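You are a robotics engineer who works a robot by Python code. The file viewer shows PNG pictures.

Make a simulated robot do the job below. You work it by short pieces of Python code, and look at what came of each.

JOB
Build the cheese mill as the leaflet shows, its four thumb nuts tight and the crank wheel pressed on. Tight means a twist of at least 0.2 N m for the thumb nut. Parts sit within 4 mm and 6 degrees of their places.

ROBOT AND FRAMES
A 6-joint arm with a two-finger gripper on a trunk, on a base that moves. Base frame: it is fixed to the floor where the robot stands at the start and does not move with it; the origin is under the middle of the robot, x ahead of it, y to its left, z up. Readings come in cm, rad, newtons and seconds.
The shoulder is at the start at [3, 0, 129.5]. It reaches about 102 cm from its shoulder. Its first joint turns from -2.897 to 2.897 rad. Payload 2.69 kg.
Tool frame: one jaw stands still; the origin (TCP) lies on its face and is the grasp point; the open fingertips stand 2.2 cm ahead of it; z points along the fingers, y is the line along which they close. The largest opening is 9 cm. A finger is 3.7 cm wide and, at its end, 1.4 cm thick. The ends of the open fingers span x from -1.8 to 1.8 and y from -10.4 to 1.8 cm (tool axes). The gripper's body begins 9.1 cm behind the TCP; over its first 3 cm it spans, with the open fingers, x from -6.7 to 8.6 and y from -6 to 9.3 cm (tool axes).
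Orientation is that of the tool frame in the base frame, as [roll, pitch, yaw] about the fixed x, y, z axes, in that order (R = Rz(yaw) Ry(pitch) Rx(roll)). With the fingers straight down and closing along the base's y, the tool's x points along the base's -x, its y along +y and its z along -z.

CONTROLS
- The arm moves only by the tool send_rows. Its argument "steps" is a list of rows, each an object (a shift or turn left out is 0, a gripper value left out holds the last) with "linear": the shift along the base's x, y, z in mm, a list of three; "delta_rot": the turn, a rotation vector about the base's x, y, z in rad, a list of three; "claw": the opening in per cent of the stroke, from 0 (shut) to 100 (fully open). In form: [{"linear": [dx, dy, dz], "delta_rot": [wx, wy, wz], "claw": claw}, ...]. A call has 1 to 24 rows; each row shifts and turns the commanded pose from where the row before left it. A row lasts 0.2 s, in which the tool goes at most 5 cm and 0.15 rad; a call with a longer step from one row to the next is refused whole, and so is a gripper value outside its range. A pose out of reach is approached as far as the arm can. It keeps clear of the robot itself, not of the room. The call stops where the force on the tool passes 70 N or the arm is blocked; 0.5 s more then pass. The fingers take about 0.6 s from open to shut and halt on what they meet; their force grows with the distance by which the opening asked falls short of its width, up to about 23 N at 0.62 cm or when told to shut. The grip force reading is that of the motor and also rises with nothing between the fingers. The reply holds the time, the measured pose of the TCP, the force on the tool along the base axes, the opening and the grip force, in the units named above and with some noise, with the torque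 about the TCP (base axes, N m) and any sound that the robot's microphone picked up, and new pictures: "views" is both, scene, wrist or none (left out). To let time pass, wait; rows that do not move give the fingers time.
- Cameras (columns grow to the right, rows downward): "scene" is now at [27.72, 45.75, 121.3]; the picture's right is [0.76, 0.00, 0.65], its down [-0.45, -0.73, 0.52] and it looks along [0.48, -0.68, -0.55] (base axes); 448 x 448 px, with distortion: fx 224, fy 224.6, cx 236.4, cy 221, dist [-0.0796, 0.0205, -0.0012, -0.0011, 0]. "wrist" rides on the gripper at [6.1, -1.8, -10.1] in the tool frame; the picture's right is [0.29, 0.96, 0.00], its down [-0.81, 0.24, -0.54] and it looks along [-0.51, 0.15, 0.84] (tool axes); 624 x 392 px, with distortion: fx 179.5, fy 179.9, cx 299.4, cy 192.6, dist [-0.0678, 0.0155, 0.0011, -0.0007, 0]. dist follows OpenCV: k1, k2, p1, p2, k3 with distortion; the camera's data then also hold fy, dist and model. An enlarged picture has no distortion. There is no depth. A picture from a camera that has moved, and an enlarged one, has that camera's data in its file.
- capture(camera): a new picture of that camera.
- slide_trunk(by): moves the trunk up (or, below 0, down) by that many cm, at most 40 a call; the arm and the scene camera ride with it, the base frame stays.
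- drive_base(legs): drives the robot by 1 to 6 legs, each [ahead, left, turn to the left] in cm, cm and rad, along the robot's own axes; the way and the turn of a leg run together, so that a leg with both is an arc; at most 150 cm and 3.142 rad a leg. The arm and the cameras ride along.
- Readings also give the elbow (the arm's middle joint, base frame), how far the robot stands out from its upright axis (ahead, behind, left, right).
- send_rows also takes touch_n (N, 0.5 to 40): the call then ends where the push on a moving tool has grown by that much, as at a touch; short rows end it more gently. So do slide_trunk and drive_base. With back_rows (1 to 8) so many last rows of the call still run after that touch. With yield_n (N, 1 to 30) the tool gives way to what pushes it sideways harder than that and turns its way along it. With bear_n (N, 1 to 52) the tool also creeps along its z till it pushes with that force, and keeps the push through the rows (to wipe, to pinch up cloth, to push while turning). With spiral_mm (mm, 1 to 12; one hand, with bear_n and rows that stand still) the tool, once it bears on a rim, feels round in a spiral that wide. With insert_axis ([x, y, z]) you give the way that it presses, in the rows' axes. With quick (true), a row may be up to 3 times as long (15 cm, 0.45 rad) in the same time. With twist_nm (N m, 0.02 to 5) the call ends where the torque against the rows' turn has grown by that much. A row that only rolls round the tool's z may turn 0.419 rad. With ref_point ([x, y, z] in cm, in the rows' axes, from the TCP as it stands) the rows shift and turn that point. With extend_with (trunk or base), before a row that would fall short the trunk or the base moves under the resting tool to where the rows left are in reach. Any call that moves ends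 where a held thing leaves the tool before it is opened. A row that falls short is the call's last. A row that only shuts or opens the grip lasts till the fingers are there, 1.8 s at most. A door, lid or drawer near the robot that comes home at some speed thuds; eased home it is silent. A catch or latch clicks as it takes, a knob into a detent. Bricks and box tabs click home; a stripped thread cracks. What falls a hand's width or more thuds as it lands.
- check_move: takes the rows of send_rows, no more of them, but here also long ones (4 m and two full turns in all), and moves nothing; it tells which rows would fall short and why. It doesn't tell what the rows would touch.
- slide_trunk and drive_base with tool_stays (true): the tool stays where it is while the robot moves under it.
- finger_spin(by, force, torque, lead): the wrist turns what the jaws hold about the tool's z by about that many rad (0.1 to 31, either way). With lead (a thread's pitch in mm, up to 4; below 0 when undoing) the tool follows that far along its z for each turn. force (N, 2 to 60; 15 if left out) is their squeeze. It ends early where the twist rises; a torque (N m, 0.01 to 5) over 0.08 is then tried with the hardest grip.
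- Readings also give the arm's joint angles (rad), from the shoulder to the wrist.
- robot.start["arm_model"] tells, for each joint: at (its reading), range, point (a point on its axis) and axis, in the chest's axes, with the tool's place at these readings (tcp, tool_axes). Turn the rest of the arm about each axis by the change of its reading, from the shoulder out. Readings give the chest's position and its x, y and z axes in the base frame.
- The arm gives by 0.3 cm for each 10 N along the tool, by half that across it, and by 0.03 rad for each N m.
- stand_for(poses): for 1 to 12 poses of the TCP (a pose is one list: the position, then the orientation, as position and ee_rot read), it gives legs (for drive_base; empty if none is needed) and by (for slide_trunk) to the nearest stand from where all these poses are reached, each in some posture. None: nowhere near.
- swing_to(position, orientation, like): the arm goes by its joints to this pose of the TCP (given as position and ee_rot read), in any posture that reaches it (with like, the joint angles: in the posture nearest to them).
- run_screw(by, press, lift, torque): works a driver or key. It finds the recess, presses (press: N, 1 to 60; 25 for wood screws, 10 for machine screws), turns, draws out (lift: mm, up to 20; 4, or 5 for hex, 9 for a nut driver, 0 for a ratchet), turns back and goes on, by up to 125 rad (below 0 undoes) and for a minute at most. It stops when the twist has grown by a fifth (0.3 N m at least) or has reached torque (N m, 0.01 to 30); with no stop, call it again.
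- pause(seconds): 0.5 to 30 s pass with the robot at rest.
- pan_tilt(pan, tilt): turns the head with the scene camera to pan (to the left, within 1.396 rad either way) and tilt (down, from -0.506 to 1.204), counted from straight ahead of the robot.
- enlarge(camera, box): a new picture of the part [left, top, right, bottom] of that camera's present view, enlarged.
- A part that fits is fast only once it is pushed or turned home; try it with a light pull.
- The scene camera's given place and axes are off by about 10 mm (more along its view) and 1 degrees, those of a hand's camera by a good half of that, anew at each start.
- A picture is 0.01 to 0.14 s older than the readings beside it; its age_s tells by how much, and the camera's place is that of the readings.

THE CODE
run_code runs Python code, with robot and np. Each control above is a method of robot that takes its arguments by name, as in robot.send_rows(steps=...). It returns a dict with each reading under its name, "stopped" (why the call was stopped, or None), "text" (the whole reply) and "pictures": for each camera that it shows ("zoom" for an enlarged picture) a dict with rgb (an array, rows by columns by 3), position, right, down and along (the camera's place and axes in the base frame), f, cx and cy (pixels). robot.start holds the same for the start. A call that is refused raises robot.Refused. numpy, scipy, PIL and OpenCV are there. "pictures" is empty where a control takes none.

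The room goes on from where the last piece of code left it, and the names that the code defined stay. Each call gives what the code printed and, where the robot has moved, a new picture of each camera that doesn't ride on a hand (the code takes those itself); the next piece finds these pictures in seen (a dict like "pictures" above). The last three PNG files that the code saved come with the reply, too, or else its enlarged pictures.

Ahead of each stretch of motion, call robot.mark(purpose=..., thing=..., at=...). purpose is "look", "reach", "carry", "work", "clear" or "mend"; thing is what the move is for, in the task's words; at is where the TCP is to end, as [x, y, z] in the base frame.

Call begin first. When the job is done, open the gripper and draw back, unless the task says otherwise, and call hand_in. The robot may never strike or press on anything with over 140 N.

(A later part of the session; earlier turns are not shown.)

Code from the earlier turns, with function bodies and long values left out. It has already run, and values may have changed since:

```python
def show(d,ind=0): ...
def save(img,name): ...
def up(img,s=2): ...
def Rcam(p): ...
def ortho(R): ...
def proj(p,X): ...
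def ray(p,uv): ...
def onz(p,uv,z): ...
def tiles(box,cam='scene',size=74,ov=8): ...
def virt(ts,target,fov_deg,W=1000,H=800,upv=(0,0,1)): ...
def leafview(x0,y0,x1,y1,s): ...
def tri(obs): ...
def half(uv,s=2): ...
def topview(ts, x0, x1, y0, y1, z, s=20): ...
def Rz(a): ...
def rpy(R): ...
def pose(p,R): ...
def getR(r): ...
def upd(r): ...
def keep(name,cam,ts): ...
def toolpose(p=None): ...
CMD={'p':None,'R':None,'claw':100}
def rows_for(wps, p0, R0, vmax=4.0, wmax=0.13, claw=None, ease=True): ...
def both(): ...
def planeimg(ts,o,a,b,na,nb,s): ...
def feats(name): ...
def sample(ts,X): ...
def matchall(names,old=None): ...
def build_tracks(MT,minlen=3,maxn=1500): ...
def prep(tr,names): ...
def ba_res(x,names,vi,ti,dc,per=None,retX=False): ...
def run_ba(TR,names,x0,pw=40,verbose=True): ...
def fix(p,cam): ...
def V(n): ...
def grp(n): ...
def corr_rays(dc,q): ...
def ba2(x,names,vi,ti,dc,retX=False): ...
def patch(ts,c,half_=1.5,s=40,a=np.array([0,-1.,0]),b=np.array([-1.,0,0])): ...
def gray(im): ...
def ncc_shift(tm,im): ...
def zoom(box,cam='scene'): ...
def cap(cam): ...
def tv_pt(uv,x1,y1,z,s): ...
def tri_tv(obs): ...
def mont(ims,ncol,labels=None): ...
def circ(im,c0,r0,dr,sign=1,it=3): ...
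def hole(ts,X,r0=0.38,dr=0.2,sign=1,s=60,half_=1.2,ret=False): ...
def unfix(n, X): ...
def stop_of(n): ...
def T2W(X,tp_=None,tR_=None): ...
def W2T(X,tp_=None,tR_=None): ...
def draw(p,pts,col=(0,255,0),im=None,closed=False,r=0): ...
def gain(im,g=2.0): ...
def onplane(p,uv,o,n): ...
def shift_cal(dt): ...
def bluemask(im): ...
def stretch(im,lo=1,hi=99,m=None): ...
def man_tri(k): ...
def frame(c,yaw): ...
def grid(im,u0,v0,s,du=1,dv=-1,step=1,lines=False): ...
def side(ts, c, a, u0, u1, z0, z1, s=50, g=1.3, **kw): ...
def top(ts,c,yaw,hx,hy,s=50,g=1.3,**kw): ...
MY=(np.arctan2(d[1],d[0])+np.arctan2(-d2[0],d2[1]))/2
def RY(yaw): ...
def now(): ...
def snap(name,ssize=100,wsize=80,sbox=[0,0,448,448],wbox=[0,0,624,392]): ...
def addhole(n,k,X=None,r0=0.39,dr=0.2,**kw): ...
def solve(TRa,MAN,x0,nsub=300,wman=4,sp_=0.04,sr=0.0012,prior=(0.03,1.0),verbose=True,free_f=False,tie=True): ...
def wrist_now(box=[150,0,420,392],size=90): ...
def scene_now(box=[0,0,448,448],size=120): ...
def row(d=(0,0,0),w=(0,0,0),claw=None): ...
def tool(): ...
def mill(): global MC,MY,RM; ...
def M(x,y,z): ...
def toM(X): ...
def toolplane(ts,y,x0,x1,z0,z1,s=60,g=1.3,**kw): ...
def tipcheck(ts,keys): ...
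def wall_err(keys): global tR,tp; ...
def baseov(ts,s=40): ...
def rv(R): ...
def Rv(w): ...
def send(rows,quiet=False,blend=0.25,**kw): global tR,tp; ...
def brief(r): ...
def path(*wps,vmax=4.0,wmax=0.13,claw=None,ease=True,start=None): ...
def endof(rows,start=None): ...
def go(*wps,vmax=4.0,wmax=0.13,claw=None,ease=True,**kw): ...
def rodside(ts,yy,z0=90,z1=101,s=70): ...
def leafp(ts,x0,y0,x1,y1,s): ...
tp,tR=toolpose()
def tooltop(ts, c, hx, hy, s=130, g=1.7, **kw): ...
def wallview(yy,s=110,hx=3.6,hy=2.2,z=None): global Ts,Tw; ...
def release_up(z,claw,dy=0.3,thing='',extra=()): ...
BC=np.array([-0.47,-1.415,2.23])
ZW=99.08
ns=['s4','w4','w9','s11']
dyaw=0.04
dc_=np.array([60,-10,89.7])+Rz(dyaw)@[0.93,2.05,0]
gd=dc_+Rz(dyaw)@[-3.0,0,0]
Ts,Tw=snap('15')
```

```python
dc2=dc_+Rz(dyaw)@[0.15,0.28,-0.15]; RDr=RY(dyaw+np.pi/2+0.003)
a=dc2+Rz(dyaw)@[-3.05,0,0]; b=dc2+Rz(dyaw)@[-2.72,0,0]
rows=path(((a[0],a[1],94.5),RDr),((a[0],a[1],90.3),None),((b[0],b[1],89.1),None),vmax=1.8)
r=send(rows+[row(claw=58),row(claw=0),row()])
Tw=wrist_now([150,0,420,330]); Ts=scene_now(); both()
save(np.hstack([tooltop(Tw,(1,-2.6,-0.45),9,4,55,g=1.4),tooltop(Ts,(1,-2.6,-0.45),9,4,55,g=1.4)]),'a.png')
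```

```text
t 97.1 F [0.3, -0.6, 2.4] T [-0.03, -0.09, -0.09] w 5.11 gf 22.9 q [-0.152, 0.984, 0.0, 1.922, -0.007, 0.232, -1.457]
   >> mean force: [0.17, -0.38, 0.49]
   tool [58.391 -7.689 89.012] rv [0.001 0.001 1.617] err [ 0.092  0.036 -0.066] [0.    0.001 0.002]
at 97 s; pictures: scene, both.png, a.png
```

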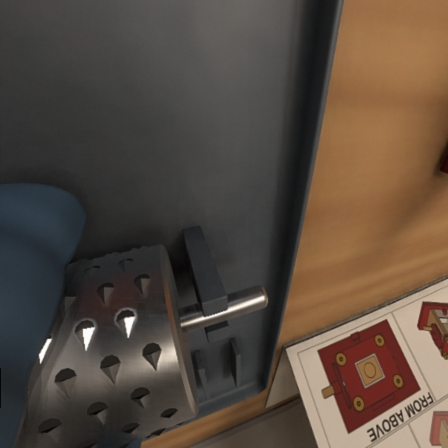

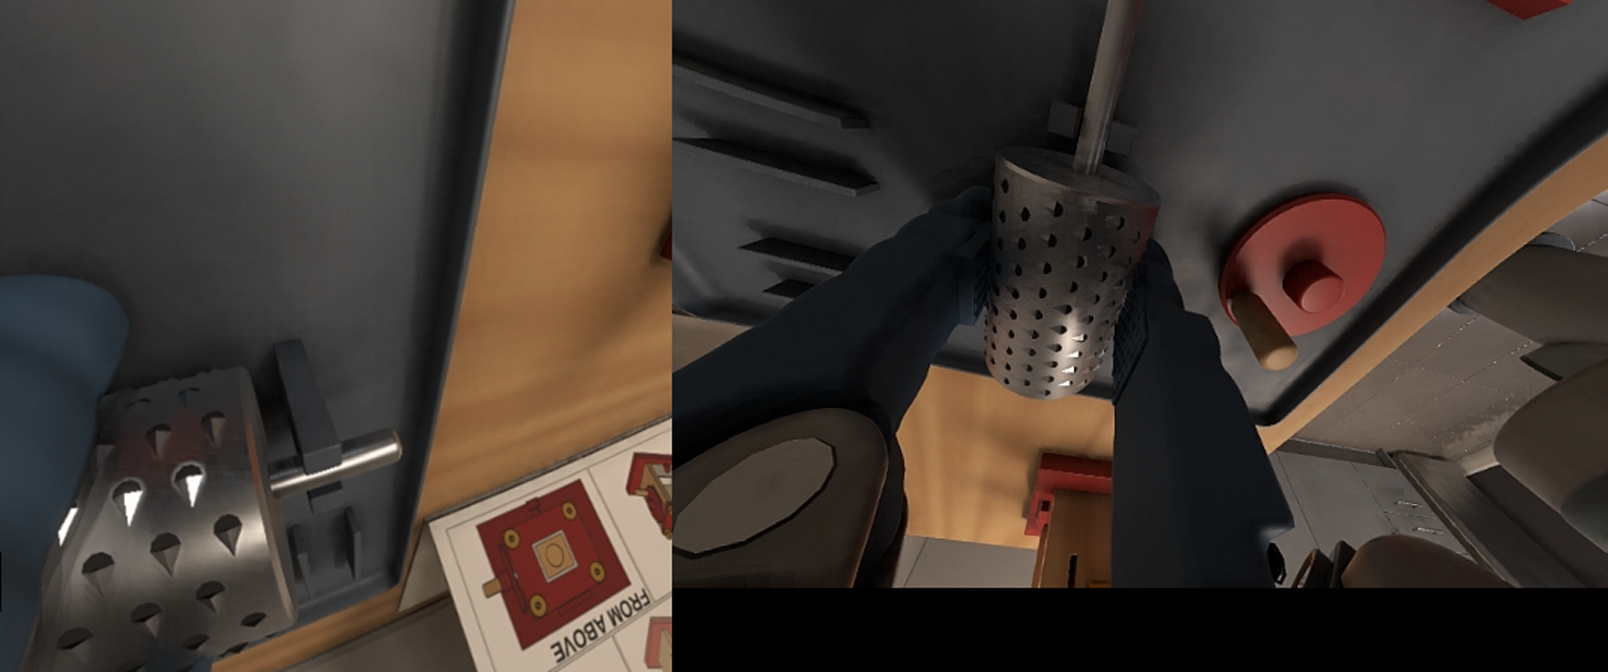

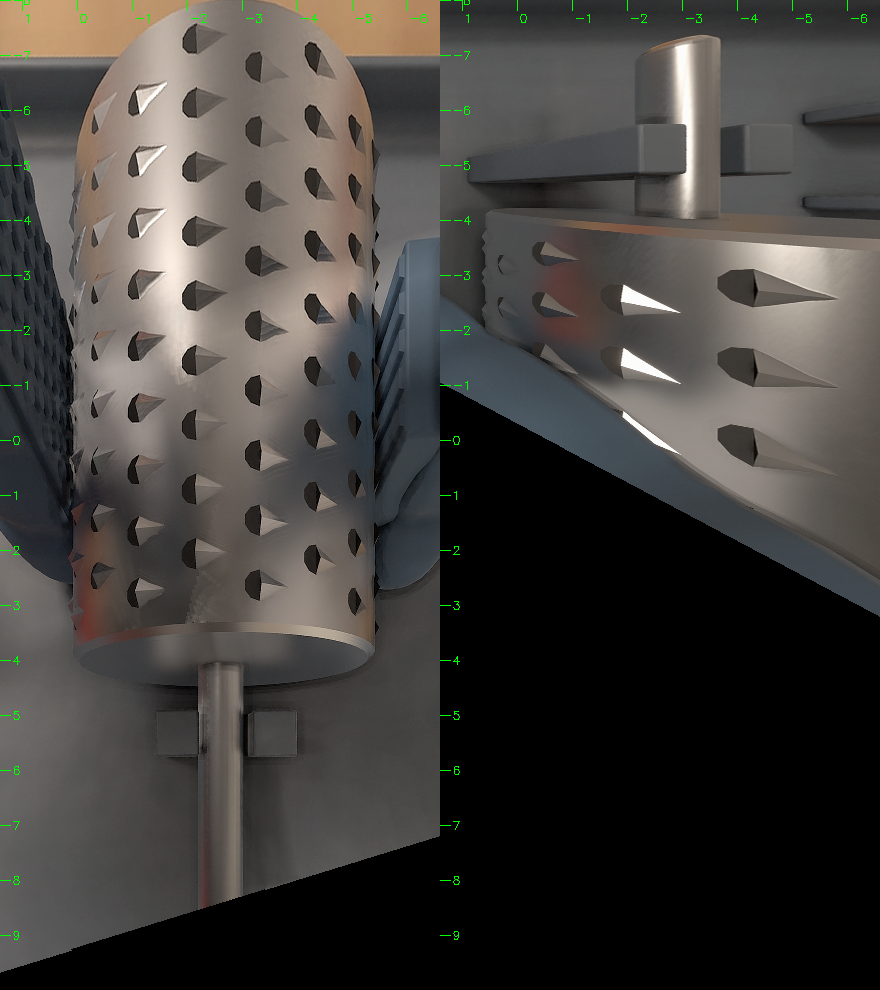

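```python
robot.mark(purpose='carry',thing='drum',at=M(-2.6,0,95.2).tolist())
RMd=RY(MY+np.pi/2)
r=go((CMD['p']+[0,0,3],None),((57,-7,99),None),(M(-0.5,-20,104.3),RMd),(M(-2.6,-2,105),None),(M(-2.6,0,103.5),None),(M(-2.6,0,100),None),vmax=3.0)
Ts,Tw=snap('16'); both()
print(toM(T2W((0,-2.6,-0.62))))
save(np.vstack([top(Tw,M(0,0,99.1),MY,4,10,55,g=1.4),top(Ts,M(0,0,99.1),MY,4,10,55,g=1.4)]),'b.png')
save(np.hstack([tooltop(Tw,(1,-2.6,-0.62),9,4,55,g=1.4),tooltop(Ts,(1,-2.6,-0.62),9,4,55,g=1.4)]),'a.png')
```

```text
t 101.0 F [-0.2, -0.3, -1.1] T [0.01, 0.0, 0.02] w 5.11 gf 22.7 q [-0.78, 0.794, 0.0, 1.854, -0.007, 0.492, -0.852]
   tool [47.936 22.277 99.895] rv [-0.001  0.001  1.637] err [ 0.123 -0.106 -0.079] [-0.001  0.    -0.001]
[  0.154  -0.154 100.514]
at 101 s; pictures: scene, both.png, b.png, a.png
```

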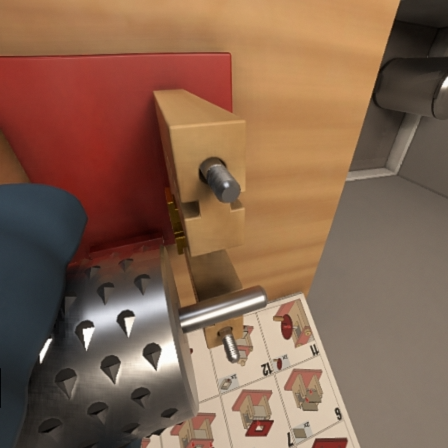

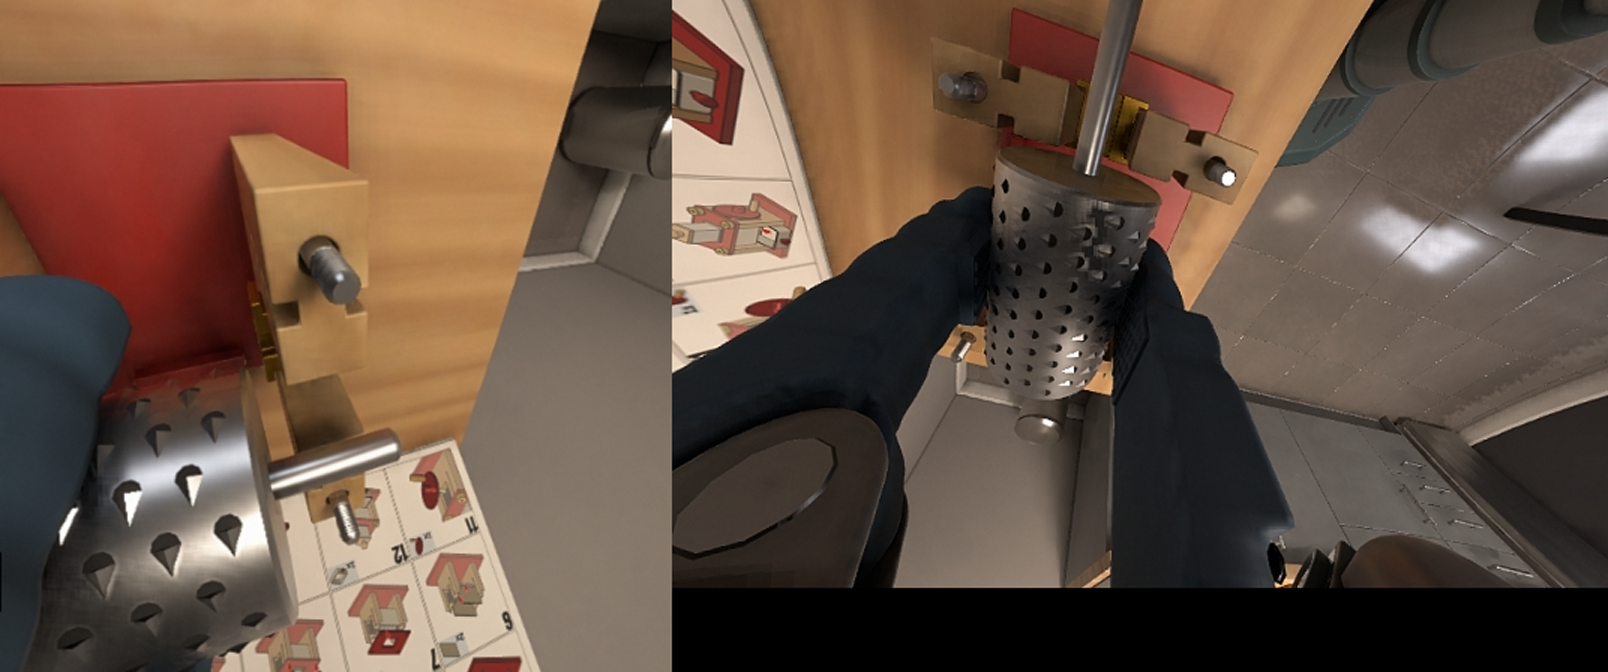

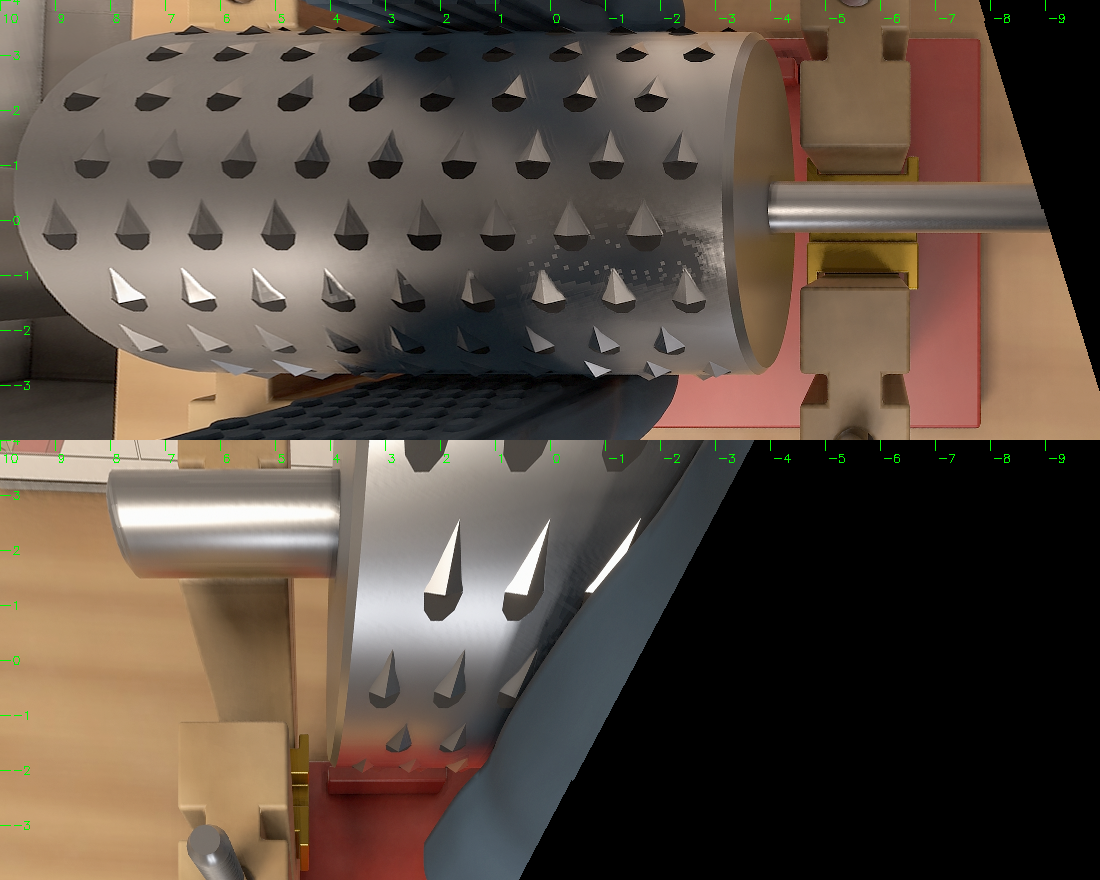

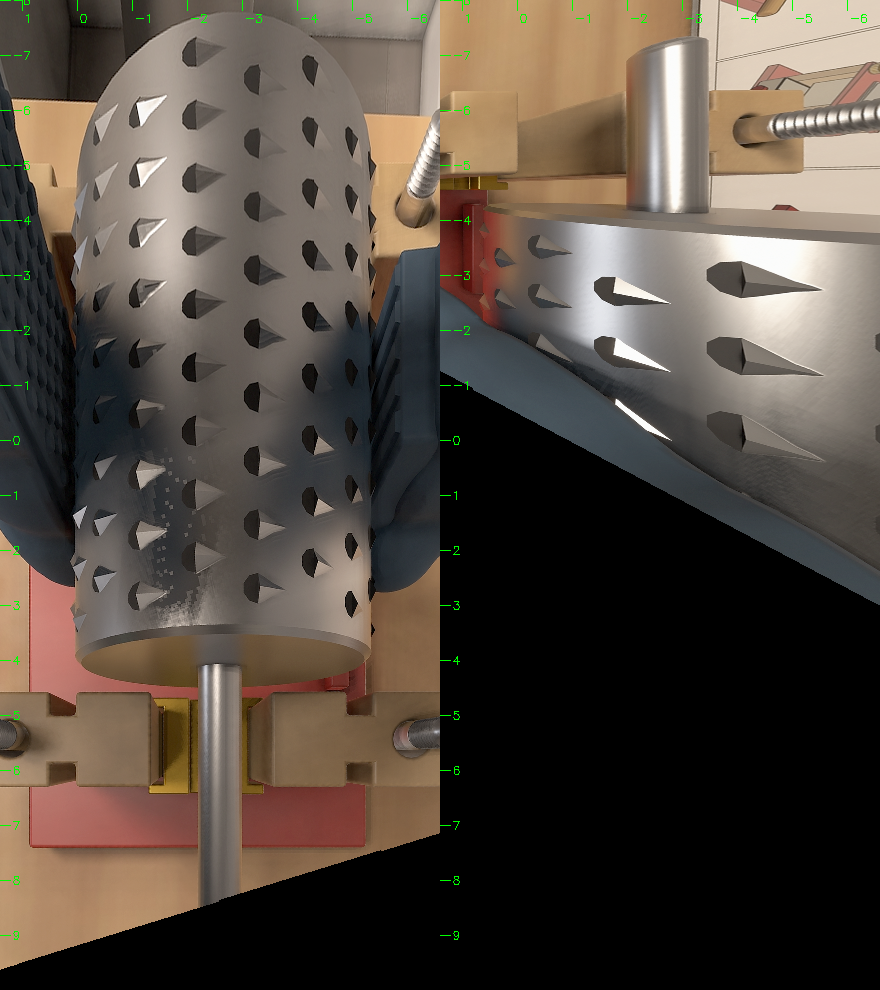

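```python
r=send([row(RM@[0.03,0.1,-0.5]),row(RM@[0,0.05,-0.7]),row((0,0,-0.5))],quiet=True); print(toM(T2W((0,-2.6,-0.62))))
e=toM(T2W((0,-2.6,-0.62)))[:2]-[0.1,0.09]; print(e)
r=send([row(RM@[-0.6*e[0],-0.6*e[1],-0.4])]+[row((0,0,-0.7))]*3+[row((0,0,-0.3))]*5,touch_n=5)
print(toM(T2W((0,-2.6,-0.62))))
Ts,Tw=snap('17'); both()
save(np.vstack([top(Tw,M(0,0,95.9),MY,4,10,55,g=1.4),top(Ts,M(0,0,95.9),MY,4,10,55,g=1.4)]),'b.png')
```

```text
[ 0.046  0.214 98.895]
[-0.054  0.124]
t 104.3 F [0.6, -0.9, -1.0] T [0.05, 0.07, 0.0] w 5.11 gf 22.9 q [-0.782, 0.895, 0.0, 1.826, -0.007, 0.419, -0.848]
   >> stopped in row 8: the force on the tool changed by as much as was asked; the commanded pose now lies on the row's line, as far along as the tool got
   tool [47.919 22.462 95.121] rv [-0.001  0.001  1.637] err [ 0.056 -0.026  0.   ] [-0.001  0.001 -0.001]
[ 0.149  0.031 95.741]
at 104 s; pictures: scene, both.png, b.png
```

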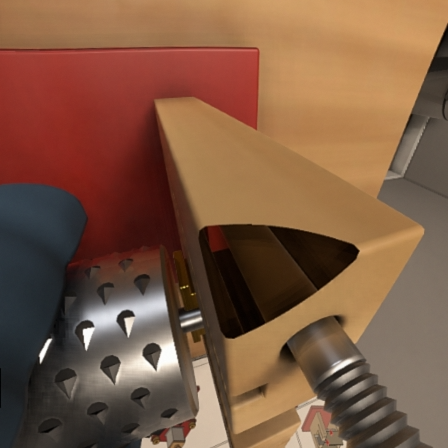

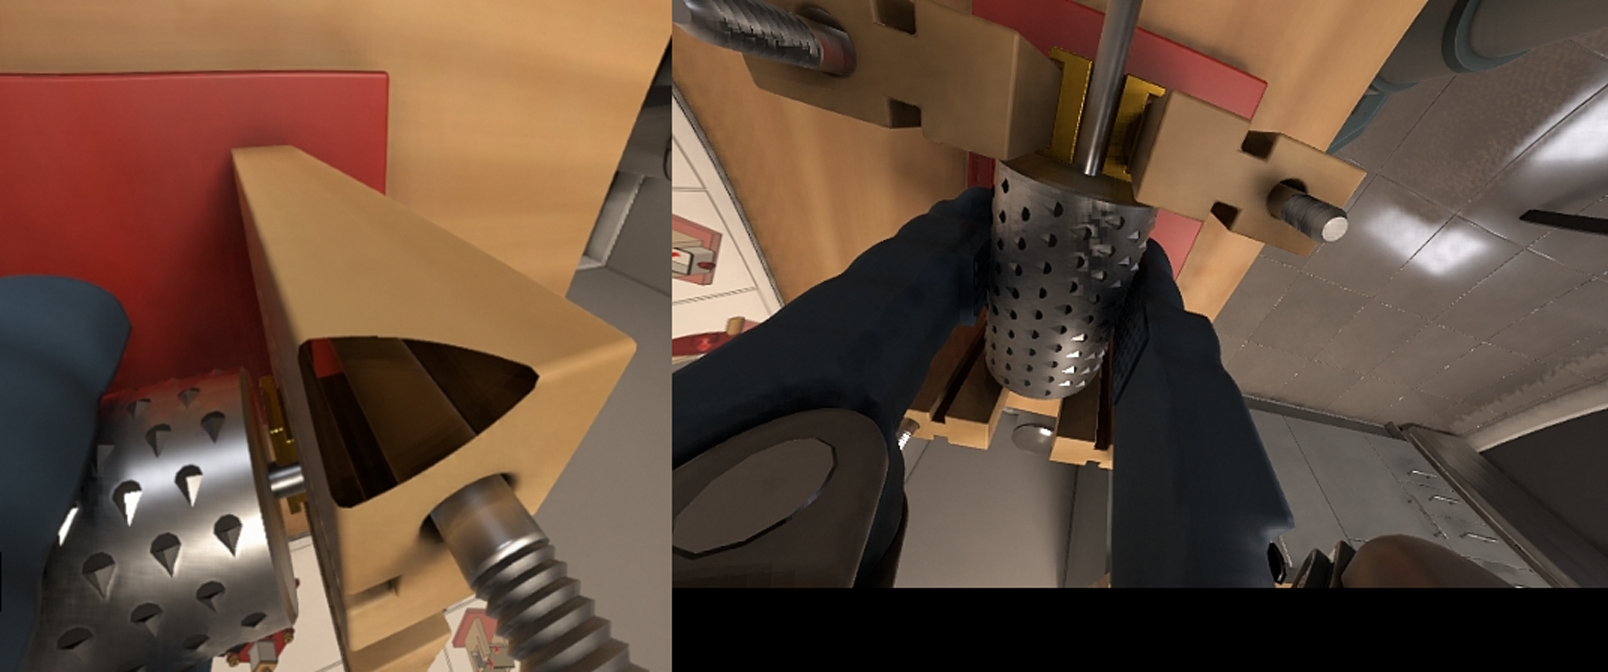

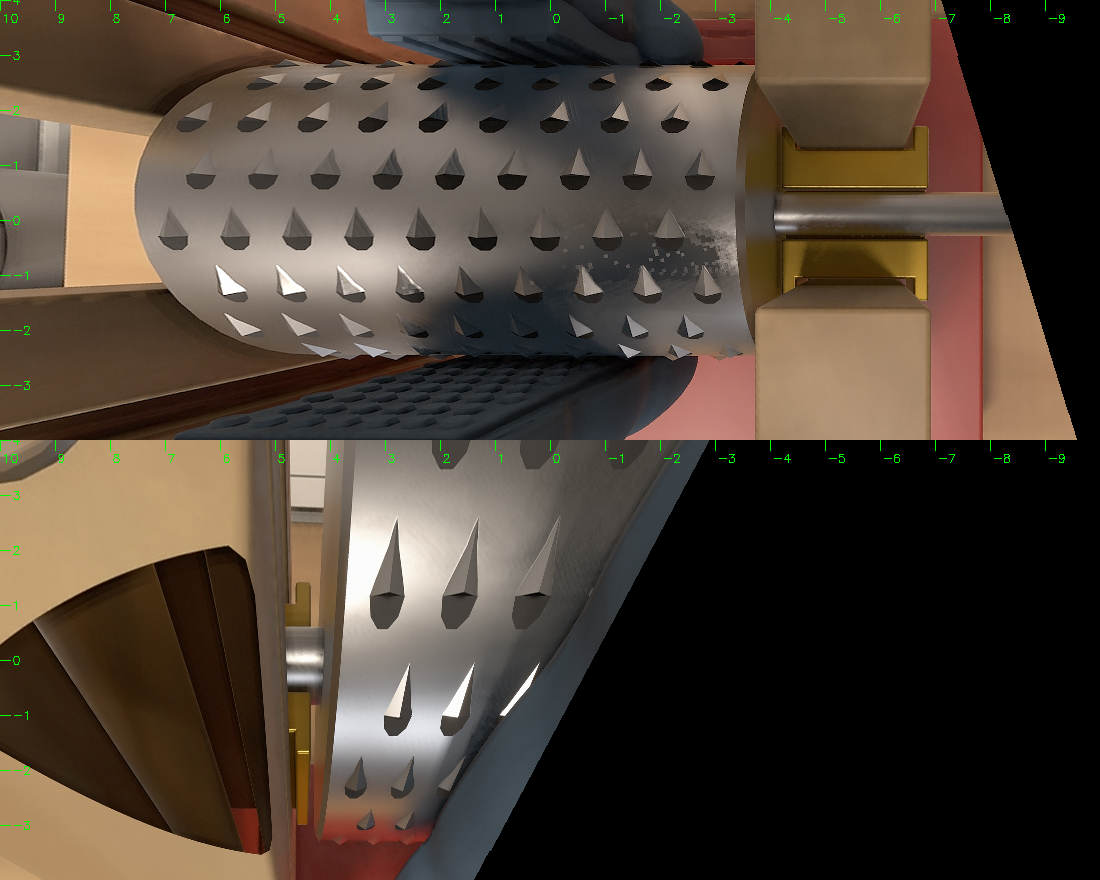

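```python
ns=['w13','s2','w2','s14']
save(mont([top(V(n),(46,-38,89.7),0,5,10,40,g=2.2) for n in ns],2,ns),'a.png')
```

```text
at 104 s; pictures: a.png
```

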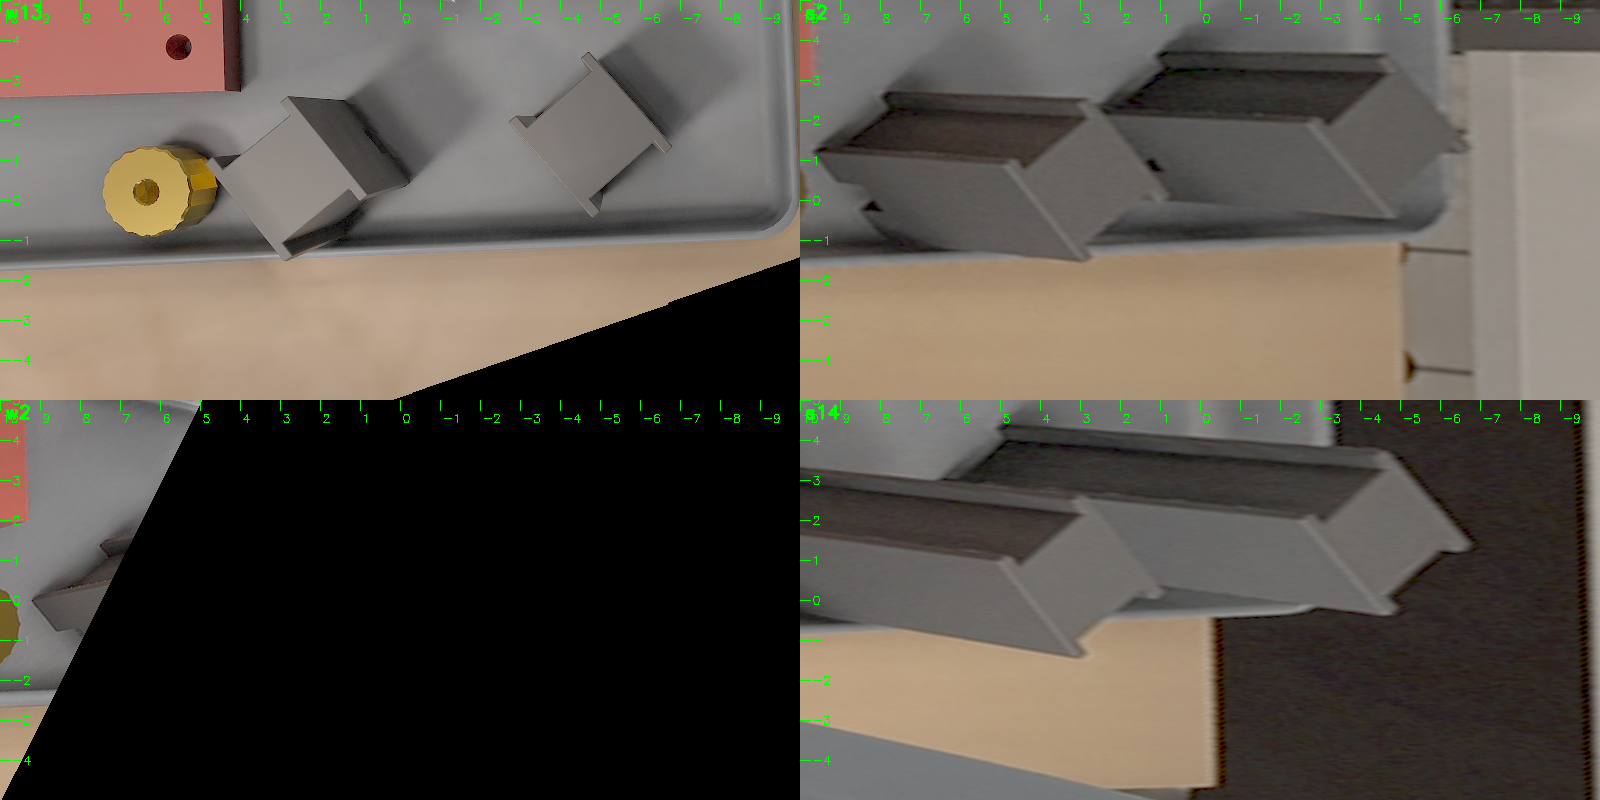

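```python
r=release_up(104.0,68,dy=0.35,thing='drum')
Ts,Tw=snap('18'); both()
cB=np.array([46.55,-35.17,89.7]); cBy=np.radians(38)
g=cB+Rz(cBy)@[0,1.7,0]
robot.mark(purpose='reach',thing='first black cap',at=[g[0],g[1],90.25])
r=go((M(-2.9,-9,105),RY(1.4)),((g[0],g[1]+4,100),RY(cBy)),((g[0],g[1],98),None),((g[0],g[1],95.5),None),vmax=4.4,claw=38)
Ts,Tw=snap('19')
save(np.hstack([top(Tw,cB,cBy,3.5,5,80,g=2.2),top(Ts,cB,cBy,3.5,5,80,g=2.2)]),'a.png')
```

```text
t 106.2 F [0.2, 0.3, -0.4] T [0.01, -0.01, 0.0] w 6.14 gf 0.1 q [-0.787, 0.712, 0.0, 1.864, -0.005, 0.565, -0.846]
   tool [ 47.528  22.625 103.981] rv [-0.001  0.002  1.64 ] err [ 0.011  0.12  -0.014] [-0.001  0.001  0.001]
t 110.3 F [0.6, -0.1, -0.6] T [0.04, 0.02, -0.03] w 3.45 gf 0.0 q [0.483, 0.763, 0.0, 2.243, -0.028, 0.133, -1.121]
   tool [ 45.59  -33.723  95.543] rv [-0.002  0.     0.665] err [0.065 0.08  0.032] [-0.001 -0.     0.002]
at 110 s; pictures: scene, both.png, a.png
```

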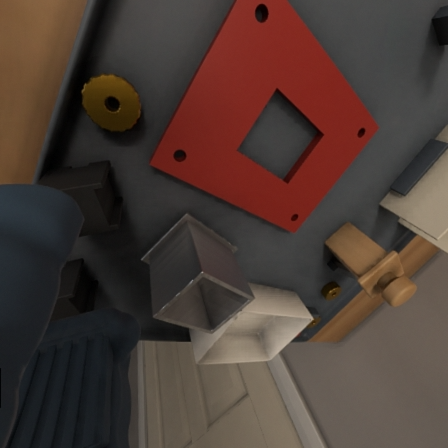

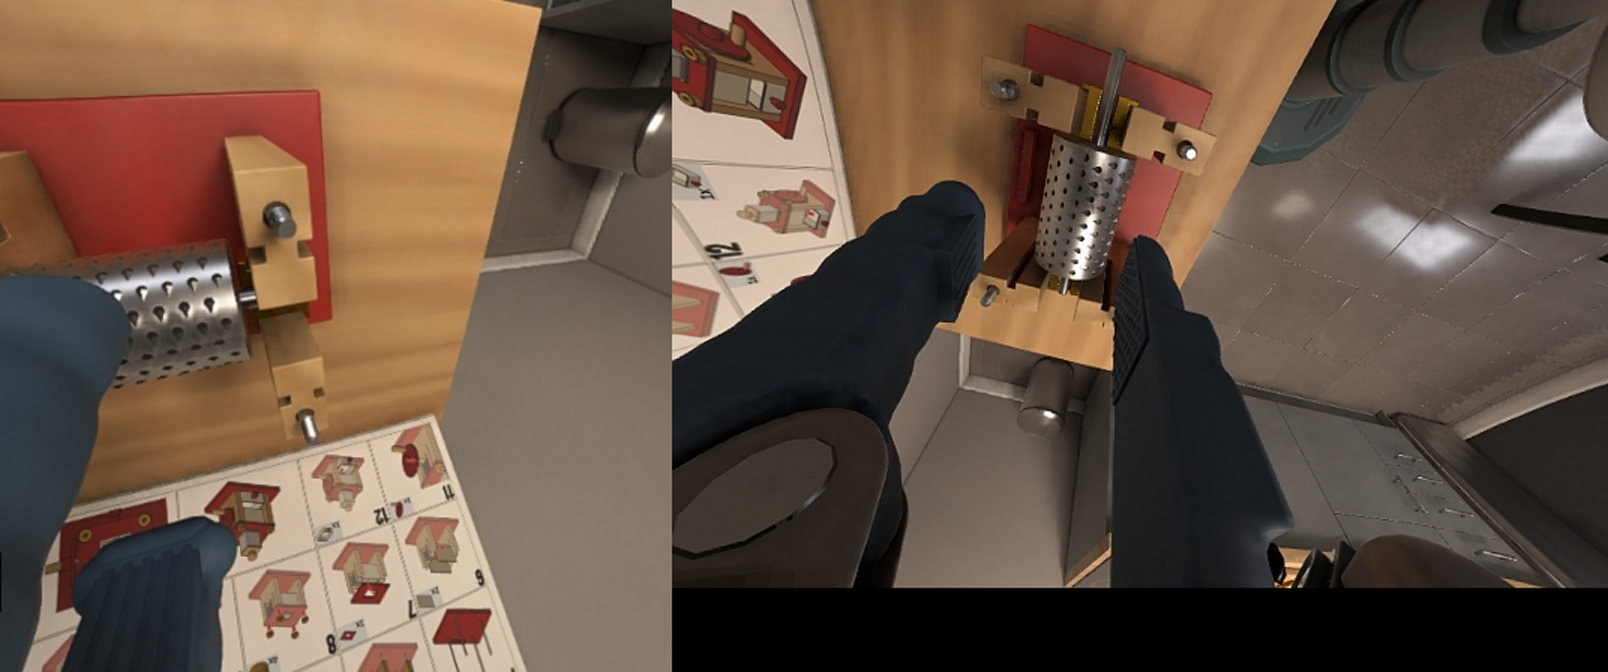

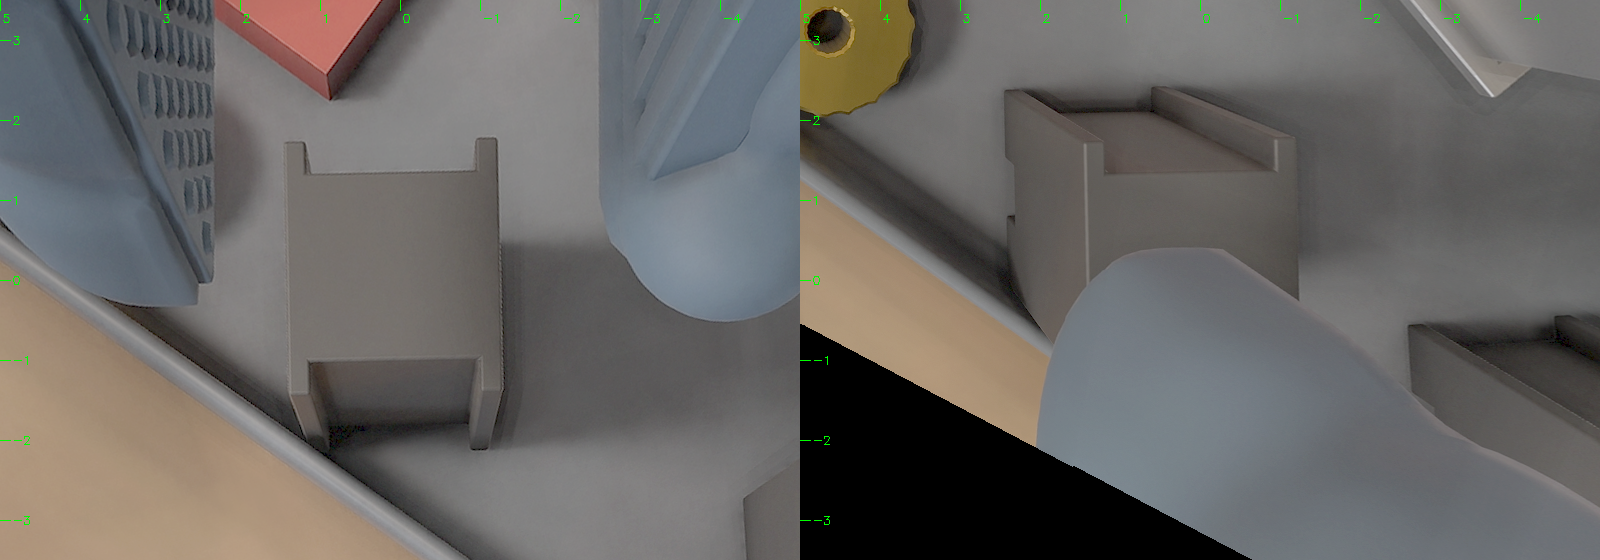

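```python
p_before=tp.copy()
r=upd(robot.slide_trunk(by=-10,tool_stays=True)); brief(r); tp,tR=toolpose(); print(tp,tp-p_before,rv(tR@CMD['R'].T))
CMD['p']=tp.copy(); CMD['R']=tR.copy()
Tw=wrist_now([200,80,380,260]); Ts=scene_now([0,100,200,300])
save(np.hstack([top(Tw,cB,cBy,3.5,5,80,g=2.2),top(Ts,cB,cBy,3.5,5,80,g=2.2)]),'a.png')
```

```text
t 112.4 F [-0.6, 1.1, 0.3] T [0.03, 0.01, 0.03] w 3.45 gf 0.0 q [0.482, 0.501, 0.0, 2.279, -0.009, 0.358, -1.14]
[ 45.579 -33.665  95.567] [-0.011  0.058  0.024] [-0.    -0.     0.002]
at 112 s; pictures: scene, a.png
```

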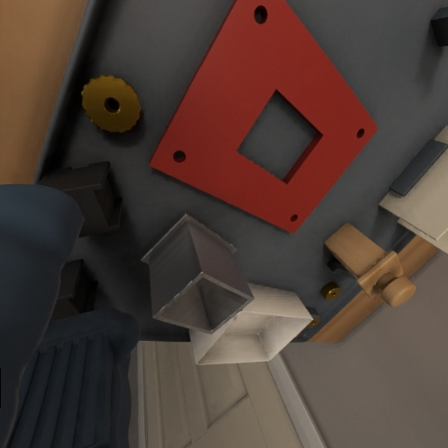

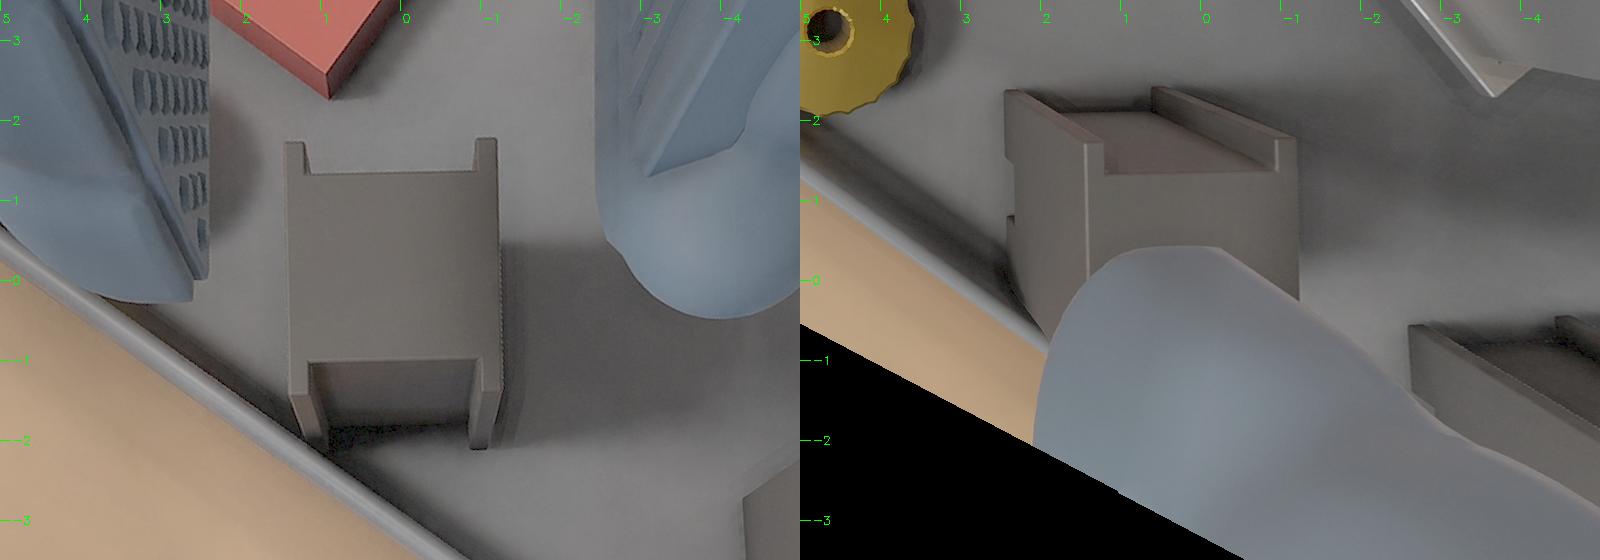

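```python
def grasp_flat(c,yaw,half,ztcp,claw_mid,dx=0.0,zfrom=None,gap=0.35,vmax=1.6):
    a=c+Rz(yaw)@[dx,half+0.08+gap,0]; b=c+Rz(yaw)@[dx,half+0.08+0.03,0]
    z0=CMD['p'][2]
    rows=path(((a[0],a[1],z0-1.0),RY(yaw)),((a[0],a[1],ztcp+0.5),None),((b[0],b[1],ztcp),None),vmax=vmax)
    return send(rows+[row(claw=claw_mid),row(claw=0),row()])
r=grasp_flat(cB+Rz(cBy)@[0.18,0.09,0],cBy+np.radians(1.1),1.32,90.25,31)
Tw=wrist_now([200,80,380,260]); a0=tooltop(Tw,(0,-1.5,0.55),2.5,2.5,step=0.5,g=2.2)
if 2.4<r['grip_width']<2.8:
    robot.mark(purpose='carry',thing='first black cap',at=M(0,6.92,100.3).tolist())
    r=go((CMD['p']+[0,0,3],None),(CMD['p']+[0,1,7],None),(M(-1,-14,105.5),RY(MY)),(M(0,5.5,106),None),(M(0,6.92,105),None),vmax=4.0,quiet=True)
    r=go((M(0,6.92,103.35),None),vmax=0.6)
    Tw=wrist_now([200,80,380,260]); Ts=scene_now([0,150,230,340],size=100)
    save(np.hstack([a0,tooltop(Tw,(0,-1.5,0.55),2.5,2.5,step=0.5,g=2.2),tooltop(Ts,(0,-1.5,0.55),2.5,2.5,step=0.5,g=2.2)]),'a.png')
    wallview(5.5)
```

```text
t 114.9 F [0.6, 0.3, 0.4] T [0.04, 0.0, -0.01] w 2.64 gf 23.3 q [0.485, 0.644, 0.0, 2.257, -0.007, 0.243, -1.159]
   >> mean force: [0.08, -0.15, 0.48]
   tool [ 45.683 -34.005  90.132] rv [0.004 0.003 0.68 ] err [-0.038 -0.095 -0.088] [ 0.002  0.003 -0.002]
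t 121.2 F [0.4, 0.5, -1.0] T [0.01, 0.04, 0.03] w 2.64 gf 23.3 q [-0.838, 0.675, 0.0, 1.602, 0.002, 0.866, 0.766]
   tool [ 49.88   29.368 103.311] rv [-0.001  0.001  0.069] err [-0.013 -0.098 -0.029] [-0.  0.  0.]
at 121 s; pictures: scene, a.png, b.png
```

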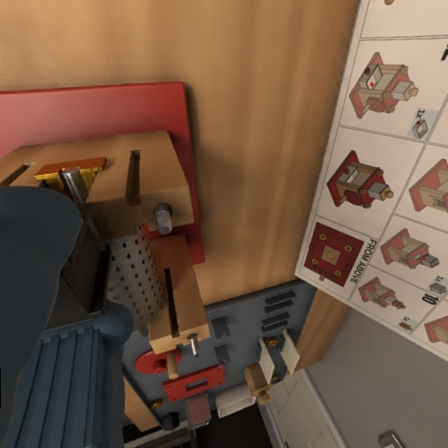

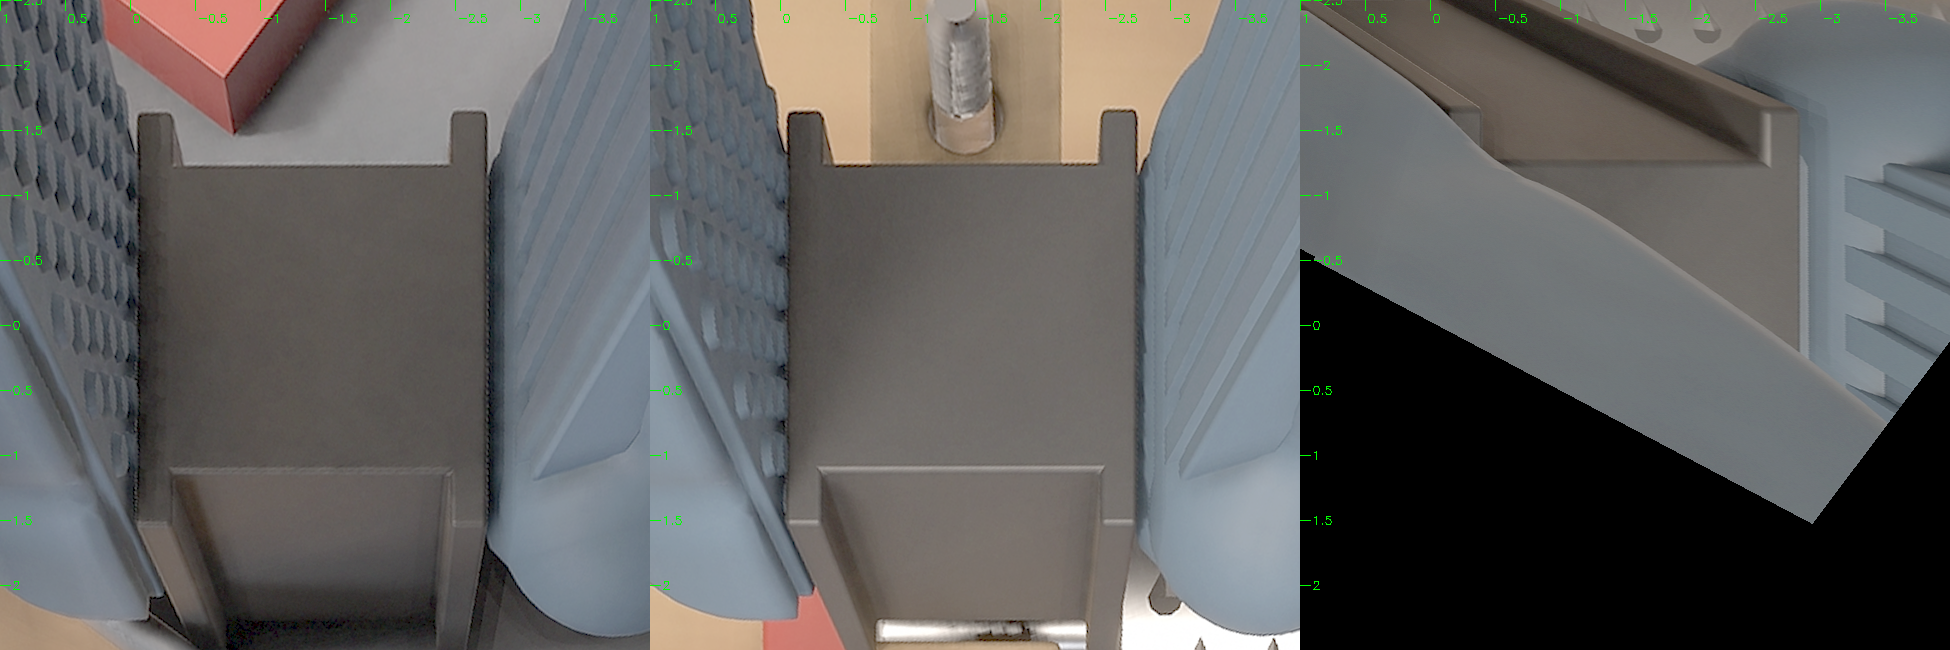

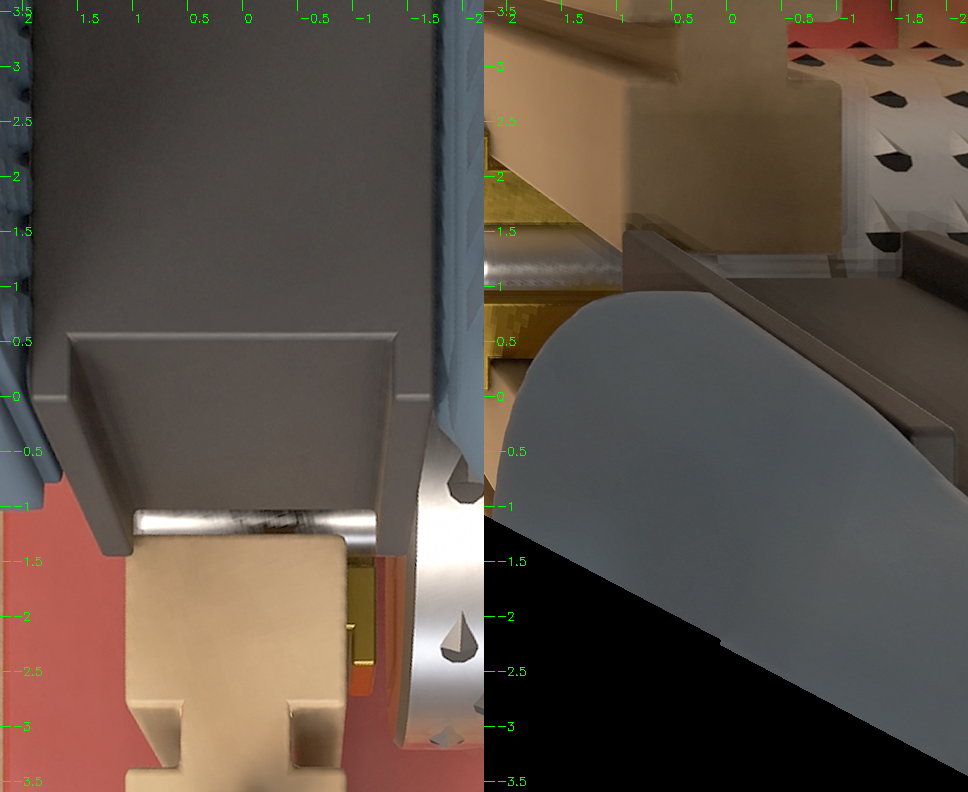

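```python
CC=np.array([-0.07,-1.40,3.8]); print(toM(T2W(CC)))
r=send([row(RM@[0.0,0.13,-0.25]),row()])
print(toM(T2W(CC))); wallview(5.5)
```

```text
[ 0.04   5.389 99.512]
t 122.4 F [-0.3, 0.1, 0.1] T [-0.01, 0.0, 0.01] w 2.64 gf 22.4 q [-0.841, 0.679, 0.0, 1.6, 0.002, 0.864, 0.77]
   tool [ 49.817  29.6   103.084] rv [-0.001  0.002  0.069] err [-0.05   0.003 -0.005] [-0.     0.001  0.   ]
[-0.011  5.625 99.285]
at 122 s; pictures: scene, b.png
```

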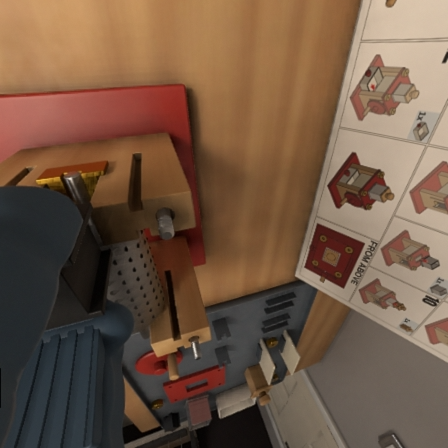

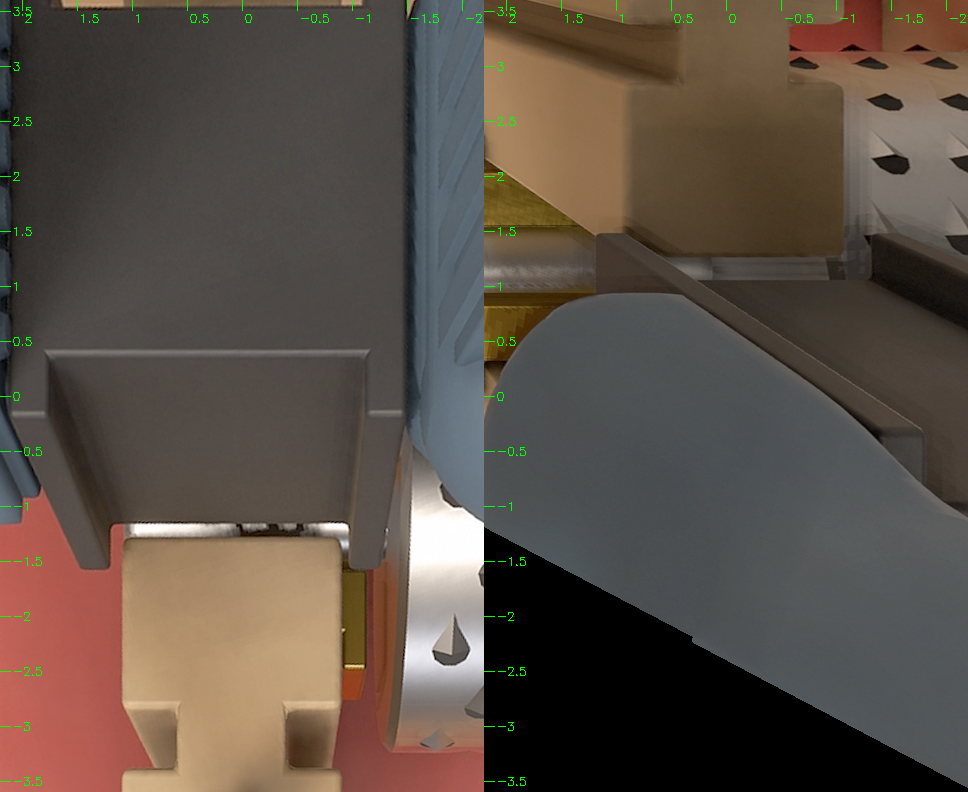

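```python
r=send([row(RM@[0.02,0,-0.25]),row((0,0,-0.3))]+[row((0,0,-0.6))]*3+[row((0,0,-0.25))]*2,touch_n=5)
print(toM(T2W(CC)))
if tp[2]<100.6:
    r=release_up(104.0,38,thing='first black cap')
Ts,Tw=snap('20'); both()
save(np.hstack([side(Ts,M(0,6.85,0),RM[:,0],-6,6,92,101,60,g=1.8),top(Tw,M(0,5.5,ZW),MY,4.5,4,60,g=1.6)]),'a.png')
```

```text
t 124.3 F [0.2, -0.4, 0.0] T [0.0, 0.0, -0.01] w 2.64 gf 22.8 q [-0.84, 0.721, 0.0, 1.611, 0.002, 0.812, 0.77]
   tool [ 49.86   29.556 100.203] rv [-0.003  0.005  0.07 ] err [-0.021 -0.032 -0.027] [-0.002  0.003  0.001]
[ 0.02   5.568 96.407]
t 125.8 F [-0.9, -0.6, 0.5] T [-0.03, 0.04, 0.01] w 3.46 gf 0.0 q [-0.845, 0.67, 0.0, 1.588, 0.002, 0.887, 0.773]
   tool [ 49.741  29.699 104.094] rv [-0.003  0.002  0.071] err [-0.089 -0.141  0.071] [-0.001 -0.     0.001]
at 126 s; pictures: scene, both.png, a.png
```

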